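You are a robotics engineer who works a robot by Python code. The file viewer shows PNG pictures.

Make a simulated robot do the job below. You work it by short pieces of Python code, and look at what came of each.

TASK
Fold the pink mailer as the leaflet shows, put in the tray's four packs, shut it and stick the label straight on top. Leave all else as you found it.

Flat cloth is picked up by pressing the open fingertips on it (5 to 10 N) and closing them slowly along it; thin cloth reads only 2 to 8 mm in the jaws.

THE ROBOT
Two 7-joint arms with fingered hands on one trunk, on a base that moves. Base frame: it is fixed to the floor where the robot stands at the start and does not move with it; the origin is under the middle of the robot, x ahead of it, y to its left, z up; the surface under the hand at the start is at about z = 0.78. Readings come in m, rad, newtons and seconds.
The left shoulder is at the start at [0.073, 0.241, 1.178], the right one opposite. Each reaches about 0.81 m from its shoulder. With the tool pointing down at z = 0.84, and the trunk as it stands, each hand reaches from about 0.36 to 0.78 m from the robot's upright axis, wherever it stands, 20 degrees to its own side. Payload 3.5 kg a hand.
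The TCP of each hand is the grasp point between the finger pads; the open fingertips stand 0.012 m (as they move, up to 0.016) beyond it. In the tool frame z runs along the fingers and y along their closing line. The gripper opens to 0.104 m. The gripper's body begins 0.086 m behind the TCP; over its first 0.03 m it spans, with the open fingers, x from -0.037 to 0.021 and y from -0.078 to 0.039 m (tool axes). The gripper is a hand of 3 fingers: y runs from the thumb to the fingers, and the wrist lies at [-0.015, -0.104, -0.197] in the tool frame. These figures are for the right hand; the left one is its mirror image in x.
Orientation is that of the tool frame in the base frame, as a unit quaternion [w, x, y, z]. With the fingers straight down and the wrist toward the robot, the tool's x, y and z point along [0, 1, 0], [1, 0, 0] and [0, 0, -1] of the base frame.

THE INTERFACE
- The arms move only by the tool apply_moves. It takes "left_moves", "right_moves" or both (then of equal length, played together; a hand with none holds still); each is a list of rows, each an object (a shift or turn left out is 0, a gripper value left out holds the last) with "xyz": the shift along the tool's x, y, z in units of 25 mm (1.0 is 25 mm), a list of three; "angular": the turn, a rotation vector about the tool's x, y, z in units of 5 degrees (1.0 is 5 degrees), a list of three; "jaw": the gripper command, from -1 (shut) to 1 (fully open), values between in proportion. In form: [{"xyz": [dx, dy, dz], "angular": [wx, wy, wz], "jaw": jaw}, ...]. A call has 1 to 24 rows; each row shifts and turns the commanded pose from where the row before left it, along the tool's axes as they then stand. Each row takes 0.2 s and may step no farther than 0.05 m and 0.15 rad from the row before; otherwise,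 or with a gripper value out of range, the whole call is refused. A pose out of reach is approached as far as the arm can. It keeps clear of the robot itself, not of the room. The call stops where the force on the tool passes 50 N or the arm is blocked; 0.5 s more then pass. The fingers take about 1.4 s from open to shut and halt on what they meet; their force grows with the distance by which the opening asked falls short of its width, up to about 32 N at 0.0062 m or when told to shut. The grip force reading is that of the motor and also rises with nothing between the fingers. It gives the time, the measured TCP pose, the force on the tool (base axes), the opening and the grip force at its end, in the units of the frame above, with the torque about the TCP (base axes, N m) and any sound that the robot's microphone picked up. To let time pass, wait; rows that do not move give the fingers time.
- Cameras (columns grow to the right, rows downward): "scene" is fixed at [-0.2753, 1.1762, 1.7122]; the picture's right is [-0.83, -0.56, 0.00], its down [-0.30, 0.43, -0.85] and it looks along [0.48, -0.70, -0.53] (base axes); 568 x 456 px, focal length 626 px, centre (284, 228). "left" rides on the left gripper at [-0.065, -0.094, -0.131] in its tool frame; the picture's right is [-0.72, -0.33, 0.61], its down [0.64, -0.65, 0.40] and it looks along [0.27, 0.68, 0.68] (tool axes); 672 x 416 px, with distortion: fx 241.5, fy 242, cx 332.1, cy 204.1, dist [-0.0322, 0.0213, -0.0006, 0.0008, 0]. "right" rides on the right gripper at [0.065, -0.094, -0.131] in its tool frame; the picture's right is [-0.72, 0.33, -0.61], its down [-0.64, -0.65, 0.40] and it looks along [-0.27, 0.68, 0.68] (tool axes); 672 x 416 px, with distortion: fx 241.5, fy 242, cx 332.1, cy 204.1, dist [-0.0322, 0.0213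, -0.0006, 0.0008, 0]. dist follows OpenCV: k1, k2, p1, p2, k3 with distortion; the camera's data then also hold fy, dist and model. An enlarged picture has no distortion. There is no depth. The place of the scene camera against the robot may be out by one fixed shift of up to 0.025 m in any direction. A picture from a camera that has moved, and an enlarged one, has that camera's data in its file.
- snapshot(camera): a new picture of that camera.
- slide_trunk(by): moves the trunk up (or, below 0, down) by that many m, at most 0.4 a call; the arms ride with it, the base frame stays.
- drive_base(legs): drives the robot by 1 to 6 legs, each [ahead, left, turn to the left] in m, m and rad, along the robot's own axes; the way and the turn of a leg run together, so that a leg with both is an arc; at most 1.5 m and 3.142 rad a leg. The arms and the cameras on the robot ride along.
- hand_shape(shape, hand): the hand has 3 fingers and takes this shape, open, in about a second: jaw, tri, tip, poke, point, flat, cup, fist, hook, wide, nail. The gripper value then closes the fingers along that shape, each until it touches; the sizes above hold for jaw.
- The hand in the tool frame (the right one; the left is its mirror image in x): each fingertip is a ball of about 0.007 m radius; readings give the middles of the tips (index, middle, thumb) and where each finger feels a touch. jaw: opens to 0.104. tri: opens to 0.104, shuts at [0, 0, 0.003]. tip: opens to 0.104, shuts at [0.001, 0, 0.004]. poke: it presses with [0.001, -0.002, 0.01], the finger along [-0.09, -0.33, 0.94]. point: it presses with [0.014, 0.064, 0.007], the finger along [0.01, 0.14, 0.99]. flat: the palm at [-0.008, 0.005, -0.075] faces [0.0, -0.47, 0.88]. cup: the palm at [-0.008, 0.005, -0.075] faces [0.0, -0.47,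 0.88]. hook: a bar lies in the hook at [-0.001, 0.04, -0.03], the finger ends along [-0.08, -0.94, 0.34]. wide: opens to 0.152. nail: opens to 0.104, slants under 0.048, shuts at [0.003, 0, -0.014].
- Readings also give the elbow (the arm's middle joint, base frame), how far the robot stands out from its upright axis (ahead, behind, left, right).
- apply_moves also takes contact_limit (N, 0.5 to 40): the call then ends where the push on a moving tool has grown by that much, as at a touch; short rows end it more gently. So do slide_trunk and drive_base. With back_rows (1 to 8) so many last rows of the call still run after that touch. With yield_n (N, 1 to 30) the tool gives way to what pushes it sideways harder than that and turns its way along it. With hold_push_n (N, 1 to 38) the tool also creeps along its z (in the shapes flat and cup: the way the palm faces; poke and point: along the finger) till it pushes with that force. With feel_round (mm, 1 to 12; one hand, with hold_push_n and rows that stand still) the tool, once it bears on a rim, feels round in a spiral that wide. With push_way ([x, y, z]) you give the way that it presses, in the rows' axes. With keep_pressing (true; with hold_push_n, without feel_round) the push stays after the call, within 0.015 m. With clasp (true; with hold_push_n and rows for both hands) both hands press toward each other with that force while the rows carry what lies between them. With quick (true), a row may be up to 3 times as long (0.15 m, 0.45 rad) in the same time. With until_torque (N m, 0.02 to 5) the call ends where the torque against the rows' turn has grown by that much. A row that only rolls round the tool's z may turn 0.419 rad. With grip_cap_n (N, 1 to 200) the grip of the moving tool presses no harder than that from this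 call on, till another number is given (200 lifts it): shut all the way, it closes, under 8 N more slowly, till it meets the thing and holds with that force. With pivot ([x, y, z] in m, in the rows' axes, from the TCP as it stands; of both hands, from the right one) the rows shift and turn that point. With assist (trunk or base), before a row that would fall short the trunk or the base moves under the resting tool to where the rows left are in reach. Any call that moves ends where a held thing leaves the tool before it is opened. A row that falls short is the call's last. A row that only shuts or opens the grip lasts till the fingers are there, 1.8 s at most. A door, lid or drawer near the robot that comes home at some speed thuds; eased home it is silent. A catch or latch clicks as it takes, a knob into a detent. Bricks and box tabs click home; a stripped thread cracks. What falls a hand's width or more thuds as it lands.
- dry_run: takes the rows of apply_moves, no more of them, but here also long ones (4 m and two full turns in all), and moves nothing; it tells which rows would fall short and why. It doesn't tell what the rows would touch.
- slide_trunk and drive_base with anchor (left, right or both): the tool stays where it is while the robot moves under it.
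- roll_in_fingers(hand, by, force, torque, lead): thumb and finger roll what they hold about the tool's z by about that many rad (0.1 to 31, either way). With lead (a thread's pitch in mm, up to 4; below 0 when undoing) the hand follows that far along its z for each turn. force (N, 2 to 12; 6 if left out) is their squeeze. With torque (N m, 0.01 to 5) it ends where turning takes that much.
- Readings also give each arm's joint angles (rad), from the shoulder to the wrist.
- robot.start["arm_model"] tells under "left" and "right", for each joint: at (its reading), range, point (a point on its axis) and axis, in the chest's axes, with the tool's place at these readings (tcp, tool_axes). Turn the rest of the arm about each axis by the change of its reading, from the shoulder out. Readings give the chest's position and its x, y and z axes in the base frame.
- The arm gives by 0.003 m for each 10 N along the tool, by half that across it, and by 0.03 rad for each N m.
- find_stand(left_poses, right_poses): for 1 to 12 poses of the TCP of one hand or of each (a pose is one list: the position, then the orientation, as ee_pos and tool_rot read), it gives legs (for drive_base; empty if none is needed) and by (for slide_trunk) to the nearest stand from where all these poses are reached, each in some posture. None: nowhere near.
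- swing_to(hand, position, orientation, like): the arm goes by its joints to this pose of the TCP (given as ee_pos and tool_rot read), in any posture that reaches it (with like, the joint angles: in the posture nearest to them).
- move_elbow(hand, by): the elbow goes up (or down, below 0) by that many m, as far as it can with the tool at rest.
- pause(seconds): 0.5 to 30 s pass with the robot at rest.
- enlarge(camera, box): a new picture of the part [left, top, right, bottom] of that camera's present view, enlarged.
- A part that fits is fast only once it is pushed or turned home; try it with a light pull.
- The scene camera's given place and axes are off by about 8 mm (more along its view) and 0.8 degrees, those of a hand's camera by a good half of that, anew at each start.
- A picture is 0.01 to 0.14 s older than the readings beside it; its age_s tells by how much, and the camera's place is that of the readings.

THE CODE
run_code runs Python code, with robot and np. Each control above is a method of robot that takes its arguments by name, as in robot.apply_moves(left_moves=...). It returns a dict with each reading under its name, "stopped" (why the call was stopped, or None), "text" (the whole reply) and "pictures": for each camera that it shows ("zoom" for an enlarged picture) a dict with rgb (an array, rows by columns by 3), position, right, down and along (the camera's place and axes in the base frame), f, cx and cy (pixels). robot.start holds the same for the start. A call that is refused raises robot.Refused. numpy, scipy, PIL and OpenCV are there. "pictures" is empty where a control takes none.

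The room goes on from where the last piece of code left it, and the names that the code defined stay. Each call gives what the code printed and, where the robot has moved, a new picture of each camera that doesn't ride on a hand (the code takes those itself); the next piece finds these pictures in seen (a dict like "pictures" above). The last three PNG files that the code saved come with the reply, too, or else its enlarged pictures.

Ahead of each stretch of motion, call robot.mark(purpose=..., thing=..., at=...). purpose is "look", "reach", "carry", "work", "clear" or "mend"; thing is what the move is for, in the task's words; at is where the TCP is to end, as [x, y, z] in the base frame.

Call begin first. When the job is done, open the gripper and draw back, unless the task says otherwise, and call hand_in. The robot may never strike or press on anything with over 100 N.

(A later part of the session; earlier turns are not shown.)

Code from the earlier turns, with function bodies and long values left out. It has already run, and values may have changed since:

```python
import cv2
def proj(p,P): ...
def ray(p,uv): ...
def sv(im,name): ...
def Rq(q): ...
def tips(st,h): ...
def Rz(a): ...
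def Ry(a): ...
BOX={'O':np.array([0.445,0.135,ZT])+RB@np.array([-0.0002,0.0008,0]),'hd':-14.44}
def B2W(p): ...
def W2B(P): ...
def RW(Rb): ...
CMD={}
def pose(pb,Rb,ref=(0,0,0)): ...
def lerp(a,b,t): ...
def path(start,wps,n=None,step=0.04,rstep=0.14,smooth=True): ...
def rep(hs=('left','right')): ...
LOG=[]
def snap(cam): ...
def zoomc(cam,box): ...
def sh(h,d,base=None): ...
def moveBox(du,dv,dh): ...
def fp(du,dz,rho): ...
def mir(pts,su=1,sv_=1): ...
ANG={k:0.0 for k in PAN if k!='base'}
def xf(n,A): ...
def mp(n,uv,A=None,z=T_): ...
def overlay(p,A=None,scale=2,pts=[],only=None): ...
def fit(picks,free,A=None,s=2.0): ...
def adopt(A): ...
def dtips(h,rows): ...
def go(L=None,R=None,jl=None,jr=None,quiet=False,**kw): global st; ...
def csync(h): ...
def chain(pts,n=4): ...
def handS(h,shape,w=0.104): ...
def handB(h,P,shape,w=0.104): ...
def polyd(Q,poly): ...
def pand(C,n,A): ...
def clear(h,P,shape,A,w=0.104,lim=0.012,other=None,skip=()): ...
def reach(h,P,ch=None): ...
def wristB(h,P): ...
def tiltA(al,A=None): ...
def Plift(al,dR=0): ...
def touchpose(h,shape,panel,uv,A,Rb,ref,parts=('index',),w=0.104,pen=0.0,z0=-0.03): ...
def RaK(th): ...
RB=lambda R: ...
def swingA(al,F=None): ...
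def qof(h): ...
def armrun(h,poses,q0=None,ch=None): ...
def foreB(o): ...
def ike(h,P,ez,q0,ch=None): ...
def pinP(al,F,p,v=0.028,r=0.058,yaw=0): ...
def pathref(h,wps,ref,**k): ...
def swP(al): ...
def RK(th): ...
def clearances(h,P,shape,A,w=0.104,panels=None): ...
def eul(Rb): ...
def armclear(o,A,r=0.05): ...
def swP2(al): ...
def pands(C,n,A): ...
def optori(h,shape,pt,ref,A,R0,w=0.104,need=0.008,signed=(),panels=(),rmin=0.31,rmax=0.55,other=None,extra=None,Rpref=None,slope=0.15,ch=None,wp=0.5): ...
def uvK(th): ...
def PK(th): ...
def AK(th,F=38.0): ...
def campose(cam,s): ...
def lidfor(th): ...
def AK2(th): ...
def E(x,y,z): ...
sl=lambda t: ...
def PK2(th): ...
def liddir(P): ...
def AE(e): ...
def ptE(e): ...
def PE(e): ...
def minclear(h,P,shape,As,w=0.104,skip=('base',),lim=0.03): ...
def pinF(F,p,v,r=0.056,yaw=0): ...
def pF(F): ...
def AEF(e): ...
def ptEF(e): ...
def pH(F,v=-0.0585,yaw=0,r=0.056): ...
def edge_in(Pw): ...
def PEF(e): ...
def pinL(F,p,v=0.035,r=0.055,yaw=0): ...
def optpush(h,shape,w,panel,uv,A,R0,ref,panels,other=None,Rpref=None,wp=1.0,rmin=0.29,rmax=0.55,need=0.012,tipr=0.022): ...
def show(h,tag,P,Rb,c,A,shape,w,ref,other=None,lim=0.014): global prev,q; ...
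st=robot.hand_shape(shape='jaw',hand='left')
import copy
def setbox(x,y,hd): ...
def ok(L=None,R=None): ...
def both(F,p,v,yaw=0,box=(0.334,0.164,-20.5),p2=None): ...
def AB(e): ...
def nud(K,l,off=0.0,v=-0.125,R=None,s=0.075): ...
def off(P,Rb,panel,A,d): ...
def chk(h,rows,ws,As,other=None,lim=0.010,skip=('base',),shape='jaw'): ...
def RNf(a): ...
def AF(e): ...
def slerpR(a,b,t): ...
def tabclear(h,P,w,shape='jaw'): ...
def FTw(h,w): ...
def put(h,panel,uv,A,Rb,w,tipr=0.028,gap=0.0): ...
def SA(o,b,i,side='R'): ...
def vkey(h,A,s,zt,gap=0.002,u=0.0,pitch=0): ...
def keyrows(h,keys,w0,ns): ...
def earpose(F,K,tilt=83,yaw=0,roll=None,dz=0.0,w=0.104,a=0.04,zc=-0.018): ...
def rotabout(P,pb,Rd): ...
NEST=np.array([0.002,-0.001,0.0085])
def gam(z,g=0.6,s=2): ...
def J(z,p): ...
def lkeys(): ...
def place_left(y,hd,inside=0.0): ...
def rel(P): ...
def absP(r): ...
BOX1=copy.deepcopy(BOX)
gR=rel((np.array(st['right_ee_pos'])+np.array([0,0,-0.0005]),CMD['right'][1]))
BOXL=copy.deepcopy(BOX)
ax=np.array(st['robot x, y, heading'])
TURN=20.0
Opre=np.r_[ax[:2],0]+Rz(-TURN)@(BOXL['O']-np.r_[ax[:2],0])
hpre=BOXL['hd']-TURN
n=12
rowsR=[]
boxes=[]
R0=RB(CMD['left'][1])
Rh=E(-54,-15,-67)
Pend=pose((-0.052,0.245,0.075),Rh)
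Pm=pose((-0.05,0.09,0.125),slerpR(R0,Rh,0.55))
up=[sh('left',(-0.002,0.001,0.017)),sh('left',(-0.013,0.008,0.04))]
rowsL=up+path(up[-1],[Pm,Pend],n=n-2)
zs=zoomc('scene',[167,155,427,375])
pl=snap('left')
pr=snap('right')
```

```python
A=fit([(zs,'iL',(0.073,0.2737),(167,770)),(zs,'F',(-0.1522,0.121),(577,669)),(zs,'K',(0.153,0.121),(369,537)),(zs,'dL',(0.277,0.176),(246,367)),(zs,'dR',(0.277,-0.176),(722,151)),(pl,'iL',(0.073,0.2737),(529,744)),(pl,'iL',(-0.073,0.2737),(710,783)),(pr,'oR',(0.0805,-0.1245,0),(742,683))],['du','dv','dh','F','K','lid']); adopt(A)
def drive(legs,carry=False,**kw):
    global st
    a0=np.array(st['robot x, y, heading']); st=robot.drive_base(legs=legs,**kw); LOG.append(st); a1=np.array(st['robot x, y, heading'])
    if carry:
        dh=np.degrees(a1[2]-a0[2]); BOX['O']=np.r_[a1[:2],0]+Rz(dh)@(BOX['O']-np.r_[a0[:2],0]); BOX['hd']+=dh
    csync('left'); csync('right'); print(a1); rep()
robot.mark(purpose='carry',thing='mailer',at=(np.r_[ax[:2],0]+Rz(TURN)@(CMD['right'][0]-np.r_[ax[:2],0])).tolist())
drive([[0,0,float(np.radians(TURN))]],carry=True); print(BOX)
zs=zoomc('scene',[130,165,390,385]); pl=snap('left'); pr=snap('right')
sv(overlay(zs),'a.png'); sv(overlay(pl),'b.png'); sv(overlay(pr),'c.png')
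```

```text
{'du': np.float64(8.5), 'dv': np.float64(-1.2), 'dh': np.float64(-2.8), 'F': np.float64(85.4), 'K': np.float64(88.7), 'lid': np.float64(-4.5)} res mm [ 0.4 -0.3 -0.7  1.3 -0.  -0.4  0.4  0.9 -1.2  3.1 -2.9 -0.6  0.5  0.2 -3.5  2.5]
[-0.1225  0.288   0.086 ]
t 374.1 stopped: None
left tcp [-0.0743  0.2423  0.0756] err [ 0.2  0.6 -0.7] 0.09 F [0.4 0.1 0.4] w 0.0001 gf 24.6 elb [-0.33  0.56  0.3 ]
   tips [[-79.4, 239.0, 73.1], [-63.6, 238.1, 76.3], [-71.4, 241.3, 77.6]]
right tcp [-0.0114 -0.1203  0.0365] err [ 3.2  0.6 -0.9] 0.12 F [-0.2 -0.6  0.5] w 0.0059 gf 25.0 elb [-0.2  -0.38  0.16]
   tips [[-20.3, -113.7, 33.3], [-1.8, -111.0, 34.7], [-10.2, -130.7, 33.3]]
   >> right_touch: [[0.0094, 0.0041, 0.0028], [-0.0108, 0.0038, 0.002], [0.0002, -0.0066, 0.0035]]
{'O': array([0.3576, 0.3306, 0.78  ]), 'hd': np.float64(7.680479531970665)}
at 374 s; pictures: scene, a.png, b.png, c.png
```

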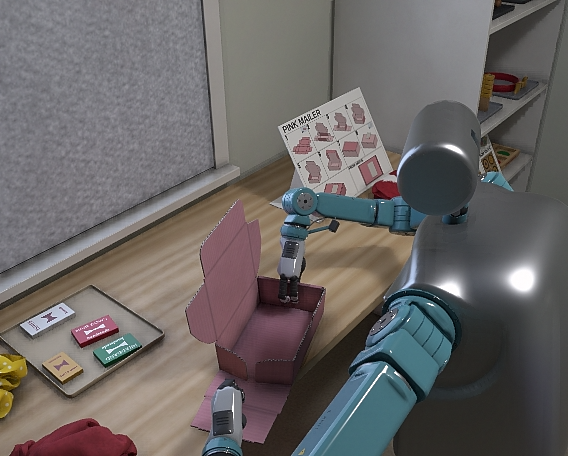

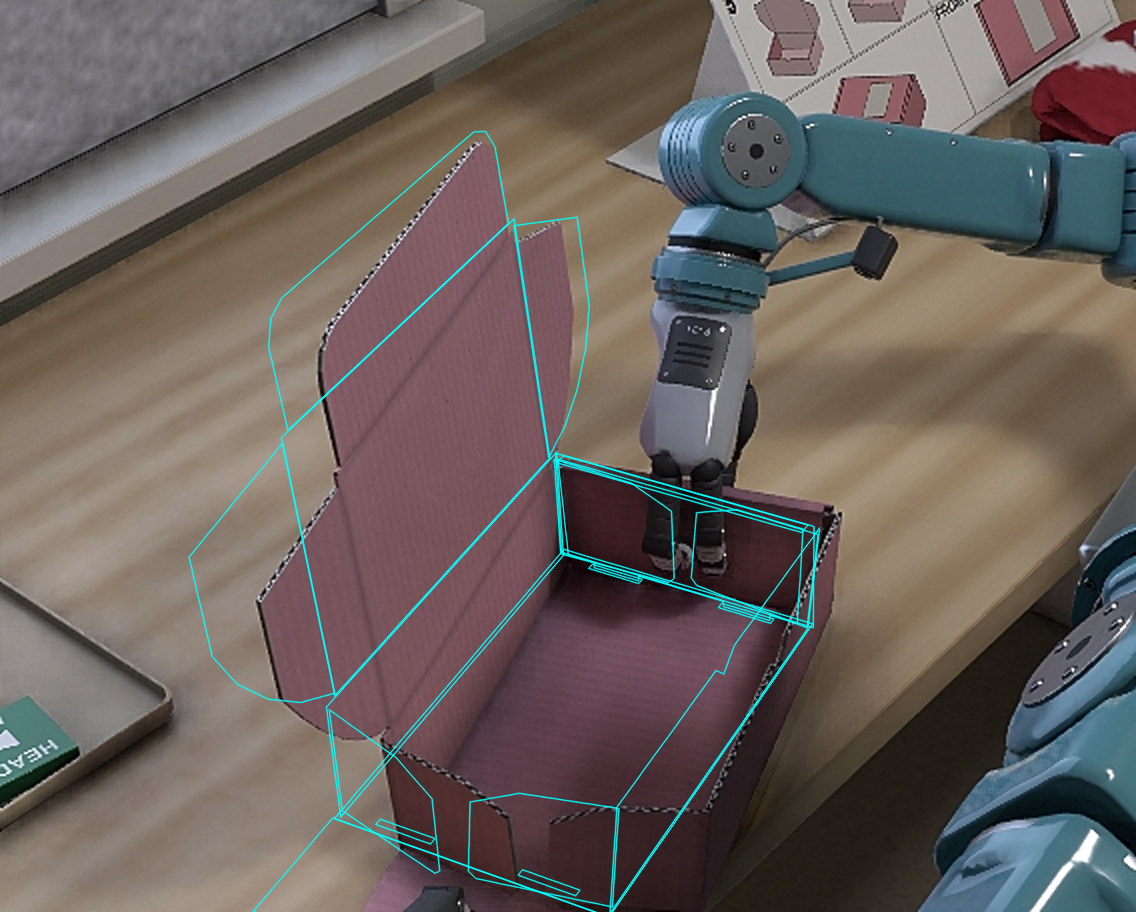

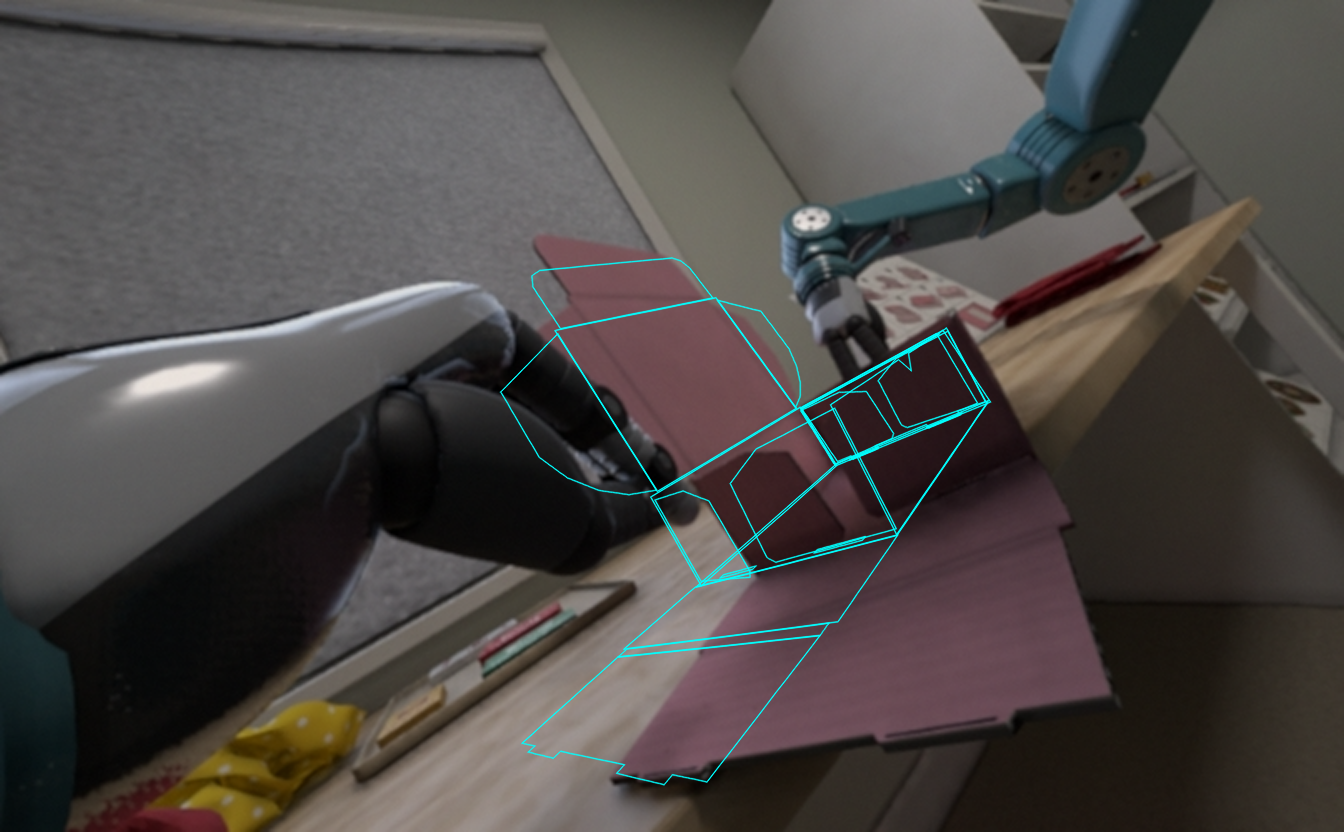

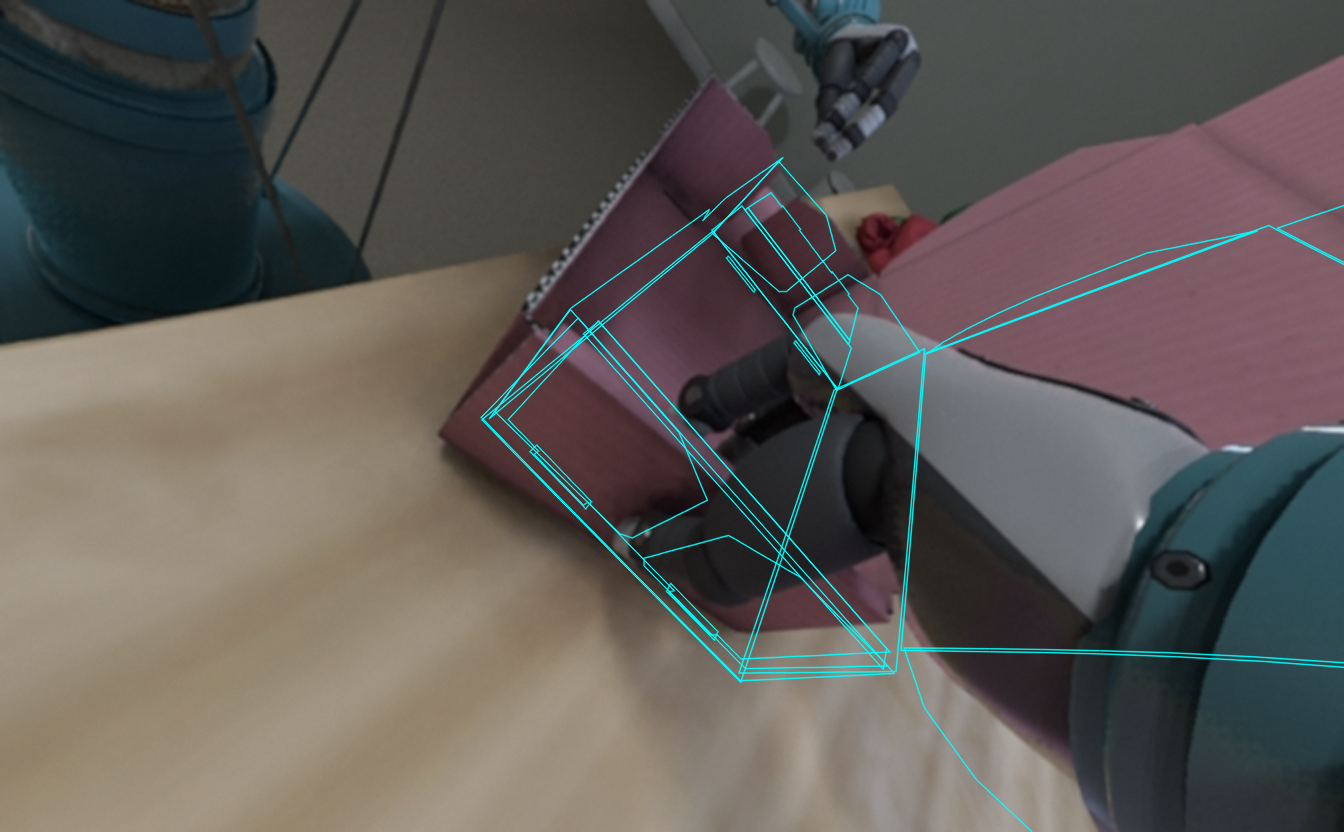

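```python
picks=[(zs,'F',(-0.1522,0.121),(709,810)),(zs,'K',(0.153,0.121),(383,738)),(zs,'dL',(0.277,0.176),(260,600)),(zs,'dR',(0.277,-0.176),(559,223)),(zs,'F',(-0.1522,-0.121),(838,513)),(zs,'lid',(0.3085,0.113),(337,470)),
(pl,'iL',(0.073,0.2737),(614,777)),(pl,'iL',(-0.073,0.2737),(1112,697)),(pl,'oL',(-0.0805,0.197),(1072,524)),(pr,'oR',(-0.0805,-0.1245,0),(440,434)),(pr,'oR',(0.0805,-0.1245,0),(745,630)),(pr,'F',(-0.1522,0.121),(712,78)),(pr,'F',(-0.1522,-0.121),(527,313))]
A=fit(picks,['du','dv','dh','F','K','lid','dL','dR'],dict(ANG,dh=14,du=-30)); adopt(A); print(BOX)
for p in[(-0.073,0.2737),(0.073,0.2737),(-0.0795,0.1245),(0,0.12),(0.05,0.12),(-0.0795,-0.1245),(0,0)]: print(p,round(edge_in(B2W((*p,0))),3))
zs=zoomc('scene',[140,190,400,450]); sv(overlay(zs),'a.png'); sv(overlay(pl),'b.png'); sv(overlay(pr),'c.png'); print(eul(RB(CMD['right'][1])),W2B(CMD['right'][0]),eul(RB(CMD['left'][1])),W2B(CMD['left'][0]))
```

```text
{'du': np.float64(-33.8), 'dv': np.float64(-3.5), 'dh': np.float64(12.9), 'F': np.float64(86.5), 'K': np.float64(73.3), 'lid': np.float64(11.3), 'dL': np.float64(-19.7), 'dR': np.float64(21.4)} res mm [19.2  0.1  1.1  9.1 -0.4  8.8 -0.3  9.6  0.3 -1.3  0.3  8.4 -2.7  0.  -0.   9.9 -0.   9.1 -2.7  3.8 -2.2  5.3  0.5  4.9 -1.7  4.1]
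{'O': array([0.3247, 0.3226, 0.78  ]), 'hd': np.float64(20.62324460792557)}
(-0.073, 0.2737) -0.094
(0.073, 0.2737) 0.038
(-0.0795, 0.1245) -0.035
(0, 0.12) 0.038
(0.05, 0.12) 0.084
(-0.0795, -0.1245) 0.072
(0, 0) 0.09
[-0. -0. 85.] [-0.0077 -0.1187  0.0374] [-55.  -7. -73.] [0.0152 0.2481 0.0763]
at 374 s; pictures: a.png, b.png, c.png
```

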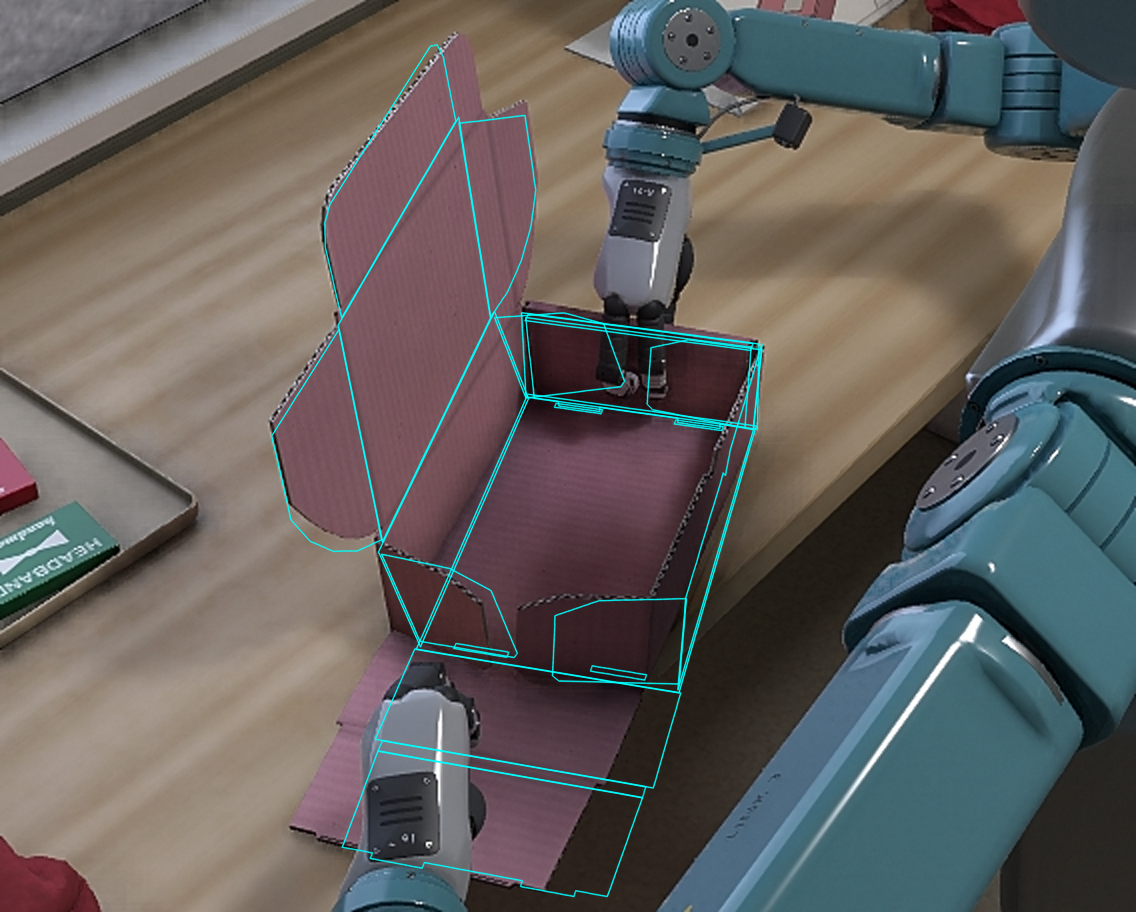

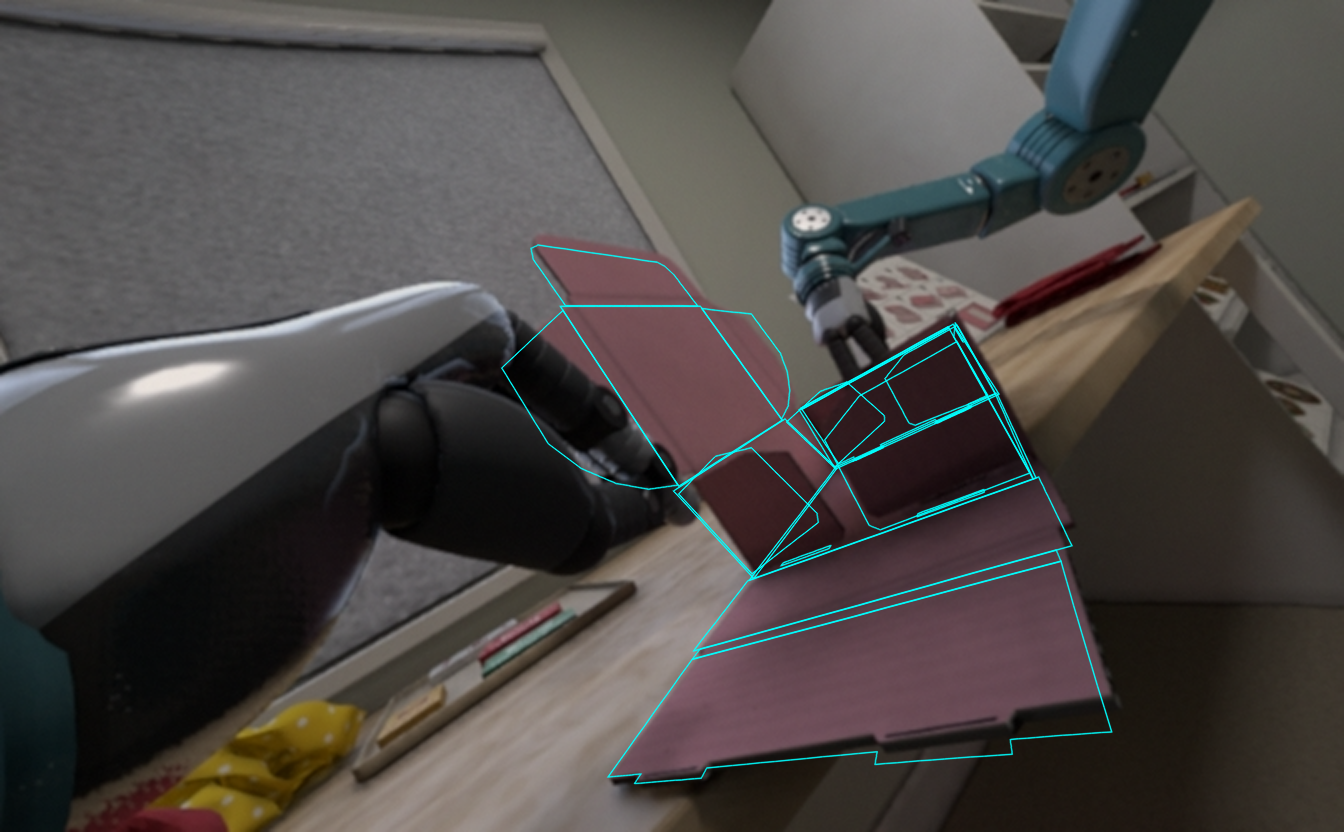

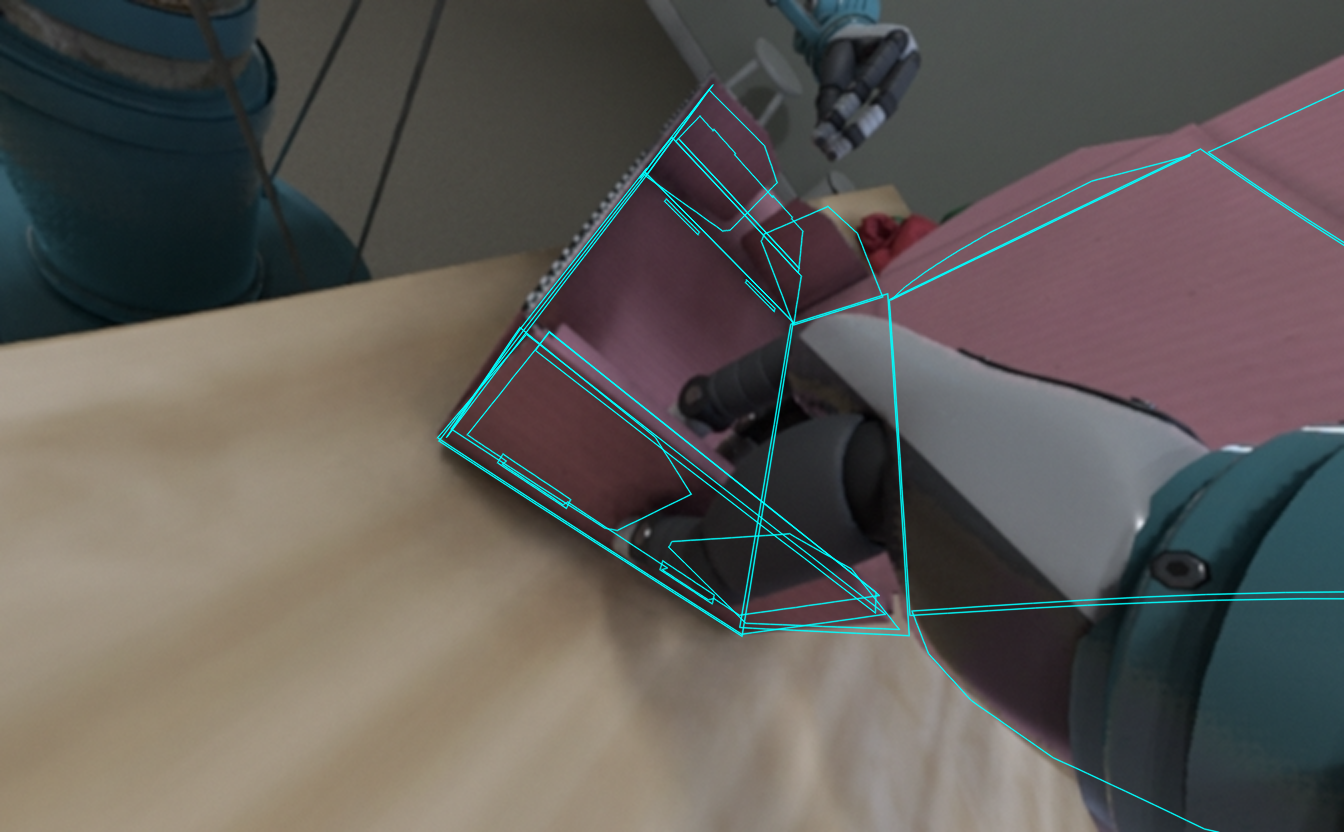

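```python
pl=snap('left'); pr=snap('right')
picks=[(zs,'F',(-0.1522,0.121),(652,595)),(zs,'K',(0.153,0.121),(378,538)),(zs,'dL',(0.277,0.176),(271,421)),(zs,'dR',(0.277,-0.176),(525,101)),(zs,'F',(-0.1522,-0.121),(760,342)),(zs,'lid',(0.3085,0.113),(337,313)),(zs,'iL',(0.073,0.2737),(290,826)),(zs,'iL',(-0.073,0.2737),(547,888)),(zs,'oL',(0.0805,0.197),(337,722))]
print('scene only'); A1=fit(picks,['du','dv','dh','F','K','lid','dL','dR'],dict(ANG,K=87,lid=-3,dR=0))
hp=[(pl,'iL',(0.073,0.2737),(614,777)),(pl,'iL',(-0.073,0.2737),(1112,697)),(pl,'oL',(-0.0805,0.197),(1072,524)),(pr,'oR',(-0.0805,-0.1245,0),(440,434)),(pr,'oR',(0.0805,-0.1245,0),(745,630)),(pr,'F',(-0.1522,0.121),(712,78)),(pr,'F',(-0.1522,-0.121),(527,313)),(pl,'lid',(0.3085,0.113),(568,300)),(pr,'lid',(0.3085,0.113),(1192,125))]
print('hands only'); A2=fit(hp,['du','dv','dh','dz','pitch','roll','F','lid'],dict(ANG,K=87,lid=-3,dR=0))
print('all'); A3=fit(picks+hp,['du','dv','dh','dz','pitch','roll','F','K','lid','dL','dR'],dict(ANG,K=87,lid=-3,dR=0))
im=overlay(zs,A3)
for h in('left','right'):
    for t in tips(st,h): 
        x=proj(zs,t)*2; cv2.circle(im,(int(x[0]),int(x[1])),5,(255,255,0),1)
sv(im,'a.png'); sv(overlay(pl,A3),'b.png'); sv(overlay(pr,A3),'c.png')
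```

```text
scene only
{'du': np.float64(13.3), 'dv': np.float64(-2.5), 'dh': np.float64(-3.9), 'F': np.float64(83.9), 'K': np.float64(87.9), 'lid': np.float64(-3.9), 'dL': np.float64(-16.0), 'dR': np.float64(3.4)} res mm [ 0.4  0.9  0.   0.2  0.2 -0.7 -0.1  1.6 -1.3  3.5 -0.1 -1.7  1.1 -0.4  0.1  0.1 -0.6 -0.8]
hands only
{'du': np.float64(-1.0), 'dv': np.float64(1.0), 'dh': np.float64(0.6), 'dz': np.float64(2.5), 'pitch': np.float64(2.7), 'roll': np.float64(0.0), 'F': np.float64(82.6), 'lid': np.float64(-1.0)} res mm [-0.3  2.5  1.1  0.6 -0.5  0.3 -0.2  1.5 -2.8  3.6  2.6 -5.   0.1 -0.   0.  -4.1  0.8  0.4]
all
{'du': np.float64(-2.4), 'dv': np.float64(-0.7), 'dh': np.float64(-0.2), 'dz': np.float64(5.0), 'pitch': np.float64(0.2), 'roll': np.float64(-0.2), 'F': np.float64(88.0), 'K': np.float64(71.5), 'lid': np.float64(17.5), 'dL': np.float64(-29.6), 'dR': np.float64(11.7)} res mm [19.3 -2.4 -0.2  5.  -0.4  0.7 -0.2  5.   2.1 -3.2 10.5  4.5 31.1  8.8 34.8  1.5 24.2  6.8 -2.9 -5.4 -1.7  2.6 -1.1  2.5 -3.8  0.1 -0.3  4.6  4.8  0.2  0.3
  0.7 -1.  -5.2 10.5  0.3]
at 374 s; pictures: a.png, b.png, c.png
```

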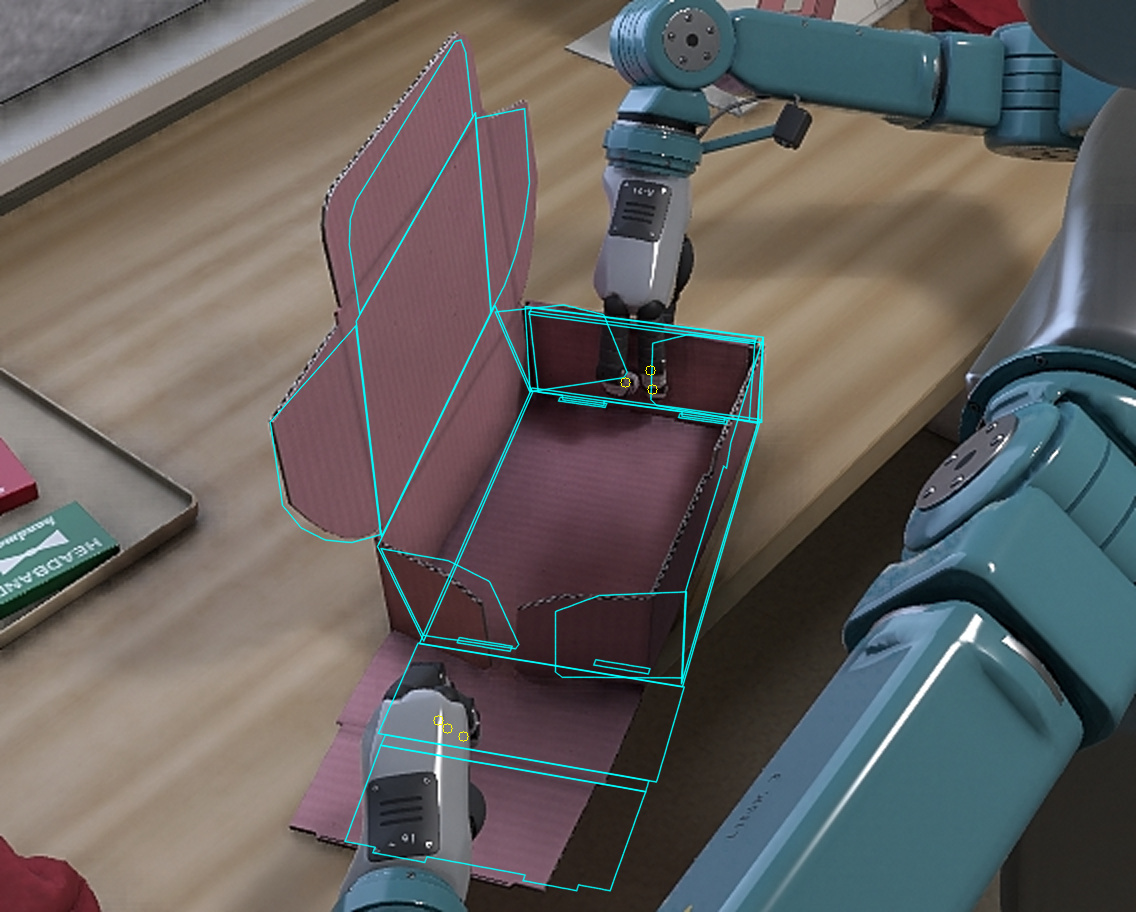

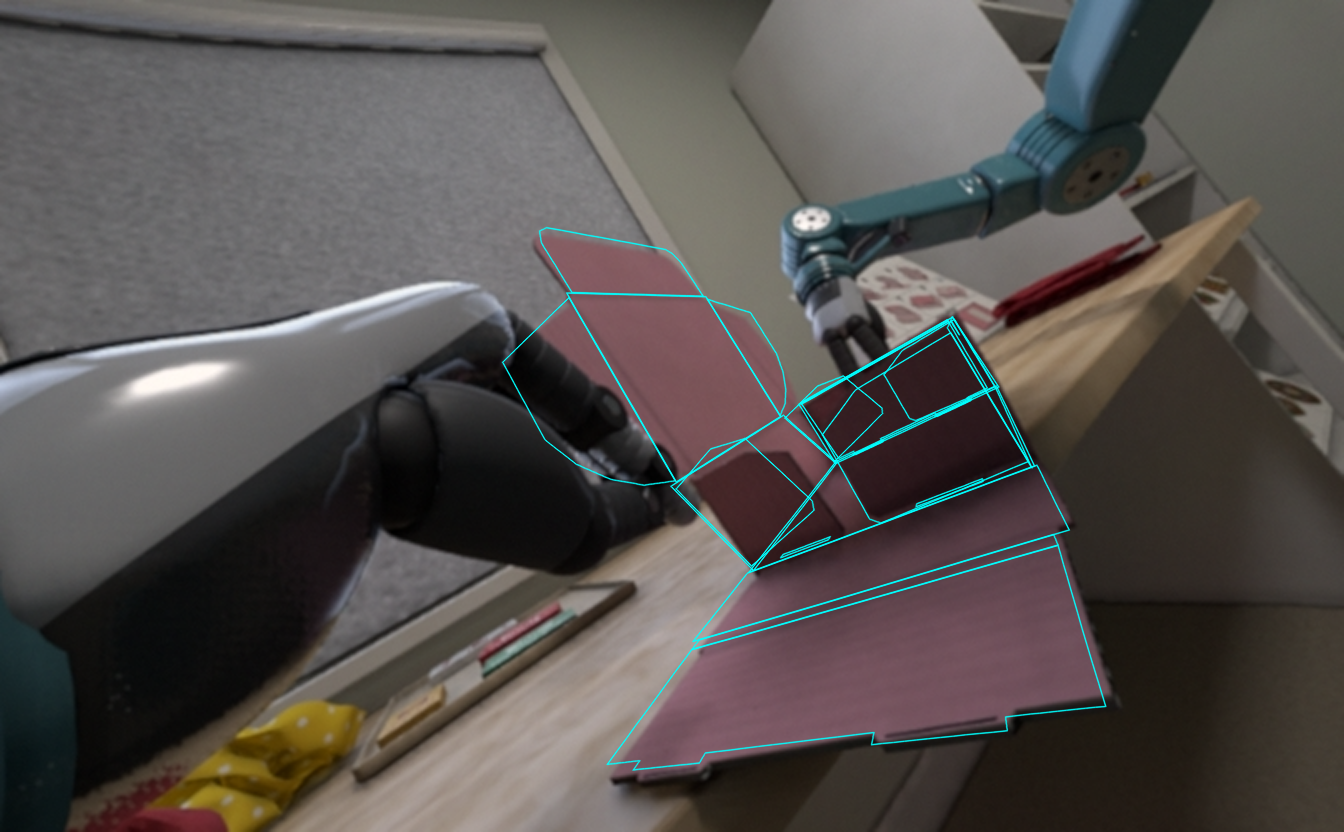

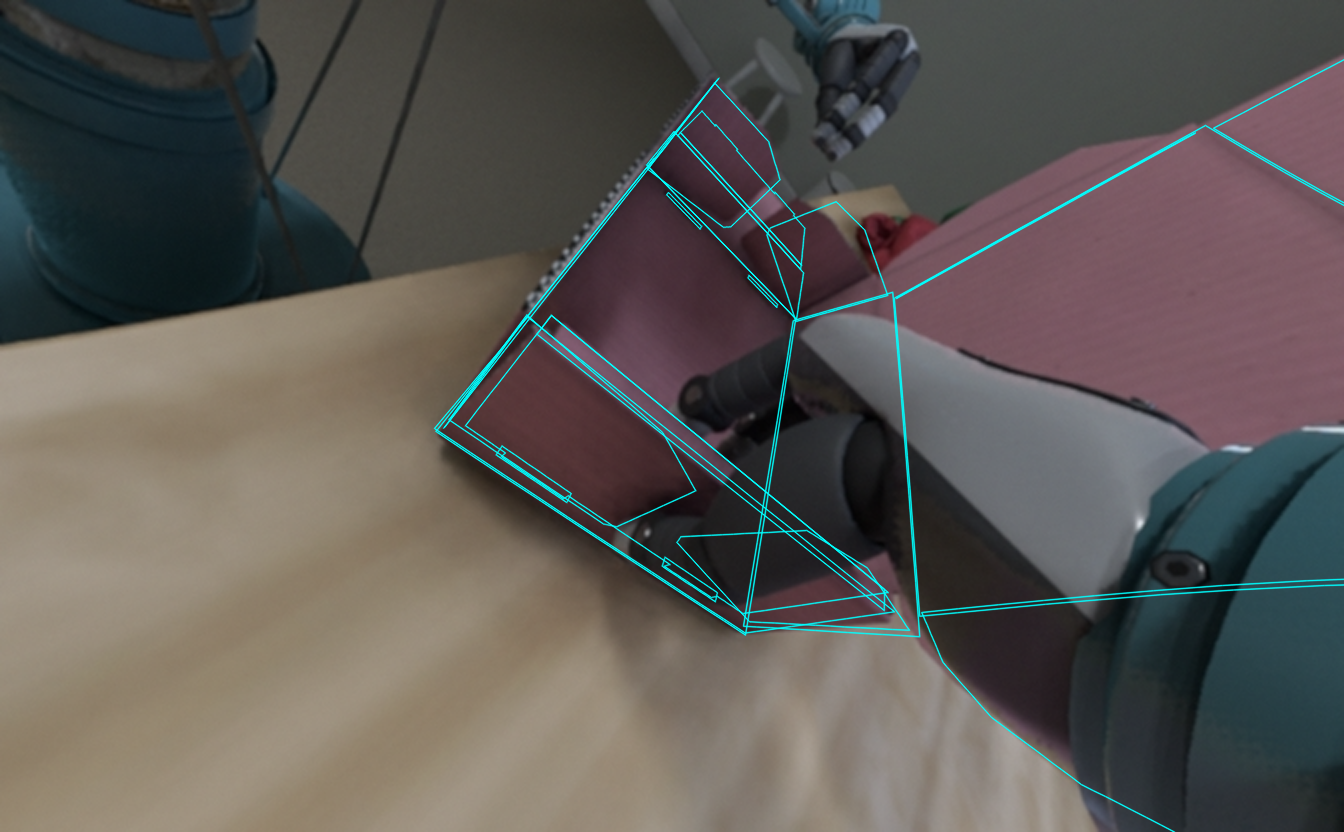

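```python
def tri2(obs):
    M=np.zeros((3,3)); b=np.zeros(3); rs=[]
    for p,px in obs:
        o,d=ray(p,np.array(px)/2); d=d/np.linalg.norm(d); Q=np.eye(3)-np.outer(d,d); M+=Q; b+=Q@o; rs.append((o,Q))
    X=np.linalg.solve(M,b); return X,[round(float(np.linalg.norm(Q@(X-o)))*1000,1) for o,Q in rs]
for n,obs in[('iL back',[(zs,(290,826)),(pl,(614,777))]),('iL front',[(zs,(547,888)),(pl,(1112,697))]),('F left top',[(zs,(652,595)),(pr,(712,78)),(pl,(957,316))]),('lid left top',[(zs,(337,313)),(pl,(568,300)),(pr,(1192,125))]),('F right top',[(zs,(760,342)),(pr,(527,313))])]:
    X,r=tri2(obs); print(n,np.round(X,4),np.round(W2B(X),4),r)
print(np.round(pl['position'],4),np.round(st['left_ee_pos'],4),np.round(Rq(st['left_tool_rot']).T@(pl['position']-np.array(st['left_ee_pos'])),4),np.round(Rq(st['left_tool_rot']).T@pl['along'],3))
print(np.round(Rq(st['right_tool_rot']).T@(pr['position']-np.array(st['right_ee_pos'])),4),np.round(Rq(st['right_tool_rot']).T@pr['along'],3))
print(st['text'][:1500])
```

```text
iL back [0.3461 0.5923 0.7587] [ 0.1151  0.2449 -0.0213] [1.6, 1.6]
iL front [0.1526 0.5911 0.8221] [-0.0665  0.312   0.0421] [15.7, 15.7]
F left top [0.2049 0.415  0.859 ] [-0.0796  0.1287  0.079 ] [14.6, 7.5, 9.1]
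lid left top [0.3851 0.4669 1.0098] [0.1074 0.1138 0.2298] [8.2, 4.1, 6.6]
F right top [0.2891 0.1825 0.8576] [-0.0826 -0.1185  0.0776] [1.1, 1.1]
[0.1062 0.6474 0.8651] [0.2516 0.5608 0.8556] [-0.0676 -0.0922 -0.1251] [0.266 0.687 0.676]
[ 0.0725 -0.0945 -0.1362] [-0.276  0.684  0.675]
time: 374.1
left_ee_pos: [0.2516, 0.5608, 0.8556]
left_tool_rot: [0.456, 0.832, 0.31, 0.069]
left_ft_force: [0.4, 0.2, 0.4]
left_moment: [0.0, -0.02, 0.0]
left_gripper_width: 0.0001
left_finger_force: 24.6
left_shape: jaw
left_fingertips: [[-0.0056, -0.0025, 0.0025], [0.0072, 0.0067, 0.006], [0.0017, 0.0032, 0.0005]]
left_joint angles: [0.895, 1.515, -1.517, 1.984, 0.572, 0.82, 0.56]
left_elbow: [-0.0454, 0.8368, 1.0759]
right_ee_pos: [0.3624, 0.2098, 0.8165]
right_tool_rot: [0.0, -0.137, 0.991, 0.0]
right_ft_force: [-0.1, -0.6, 0.5]
right_moment: [-0.01, -0.02, -0.09]
right_gripper_width: 0.0059
right_finger_force: 25.0
right_shape: jaw
right_fingertips: [[0.0079, 0.0078, 0.0032], [-0.0108, 0.0079, 0.0018], [0.0002, -0.0105, 0.0032]]
right_touch: [[0.0094, 0.0041, 0.0028], [-0.0108, 0.0038, 0.002], [0.0002, -0.0066, 0.0035]]
right_joint angles: [1.025, 0.578, -0.794, 1.696, 1.489, -1.506, -0.922]
right_elbow: [0.2082, -0.073, 0.9423]
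trunk travel left (down, up): [-0.209, 0.545]
robot x, y, heading: [-0.1225, 0.288, 0.086]
stands out: [0.565, 0.24, 0.602, 0.465]
chest position: [-0.0476, 0.294, 1.1138]
chest axes: [[0.9737, 0.0834, -0.2119], [-0.0854, 0.9963, -0.0002], [0.2111, 0.0183, 0.9773]]
at 374 s; pictures: none, as the robot has not moved
```

```python
st=robot.pause(seconds=0.5); rep()
zs=zoomc('scene',[140,190,400,450]); pl=snap('left'); pr=snap('right')
sv(overlay(zs,A1),'a.png'); sv(overlay(pl,A1),'b.png'); sv(overlay(pr,A1),'c.png')
```

```text
t 374.7 stopped: None
left tcp [0.0154 0.2487 0.0757] err [ 0.2  0.6 -0.6] 0.09 F [0.5 0.1 0.3] w 0.0001 gf 24.8 elb [-0.17  0.61  0.3 ]
   tips [[9.7, 246.6, 73.2], [24.9, 242.2, 76.4], [18.0, 247.1, 77.7]]
right tcp [-0.0045 -0.1189  0.0363] err [ 3.2 -0.2 -1.1] 0.18 F [-0.3 -0.2  0.2] w 0.0067 gf 25.1 elb [-0.25 -0.33  0.16]
   tips [[-11.2, -111.4, 33.2], [7.2, -110.0, 34.5], [-4.9, -129.0, 33.4]]
   >> left_mean force: [0.53, -0.18, 0.13]
   >> right_mean force: [-0.27, -0.26, 0.03]
   >> right_touch: [[0.0068, 0.0035, 0.0032], [-0.0126, 0.0061, 0.0018], [0.0, -0.0056, 0.0021]]
at 375 s; pictures: scene, a.png, b.png, c.png
```

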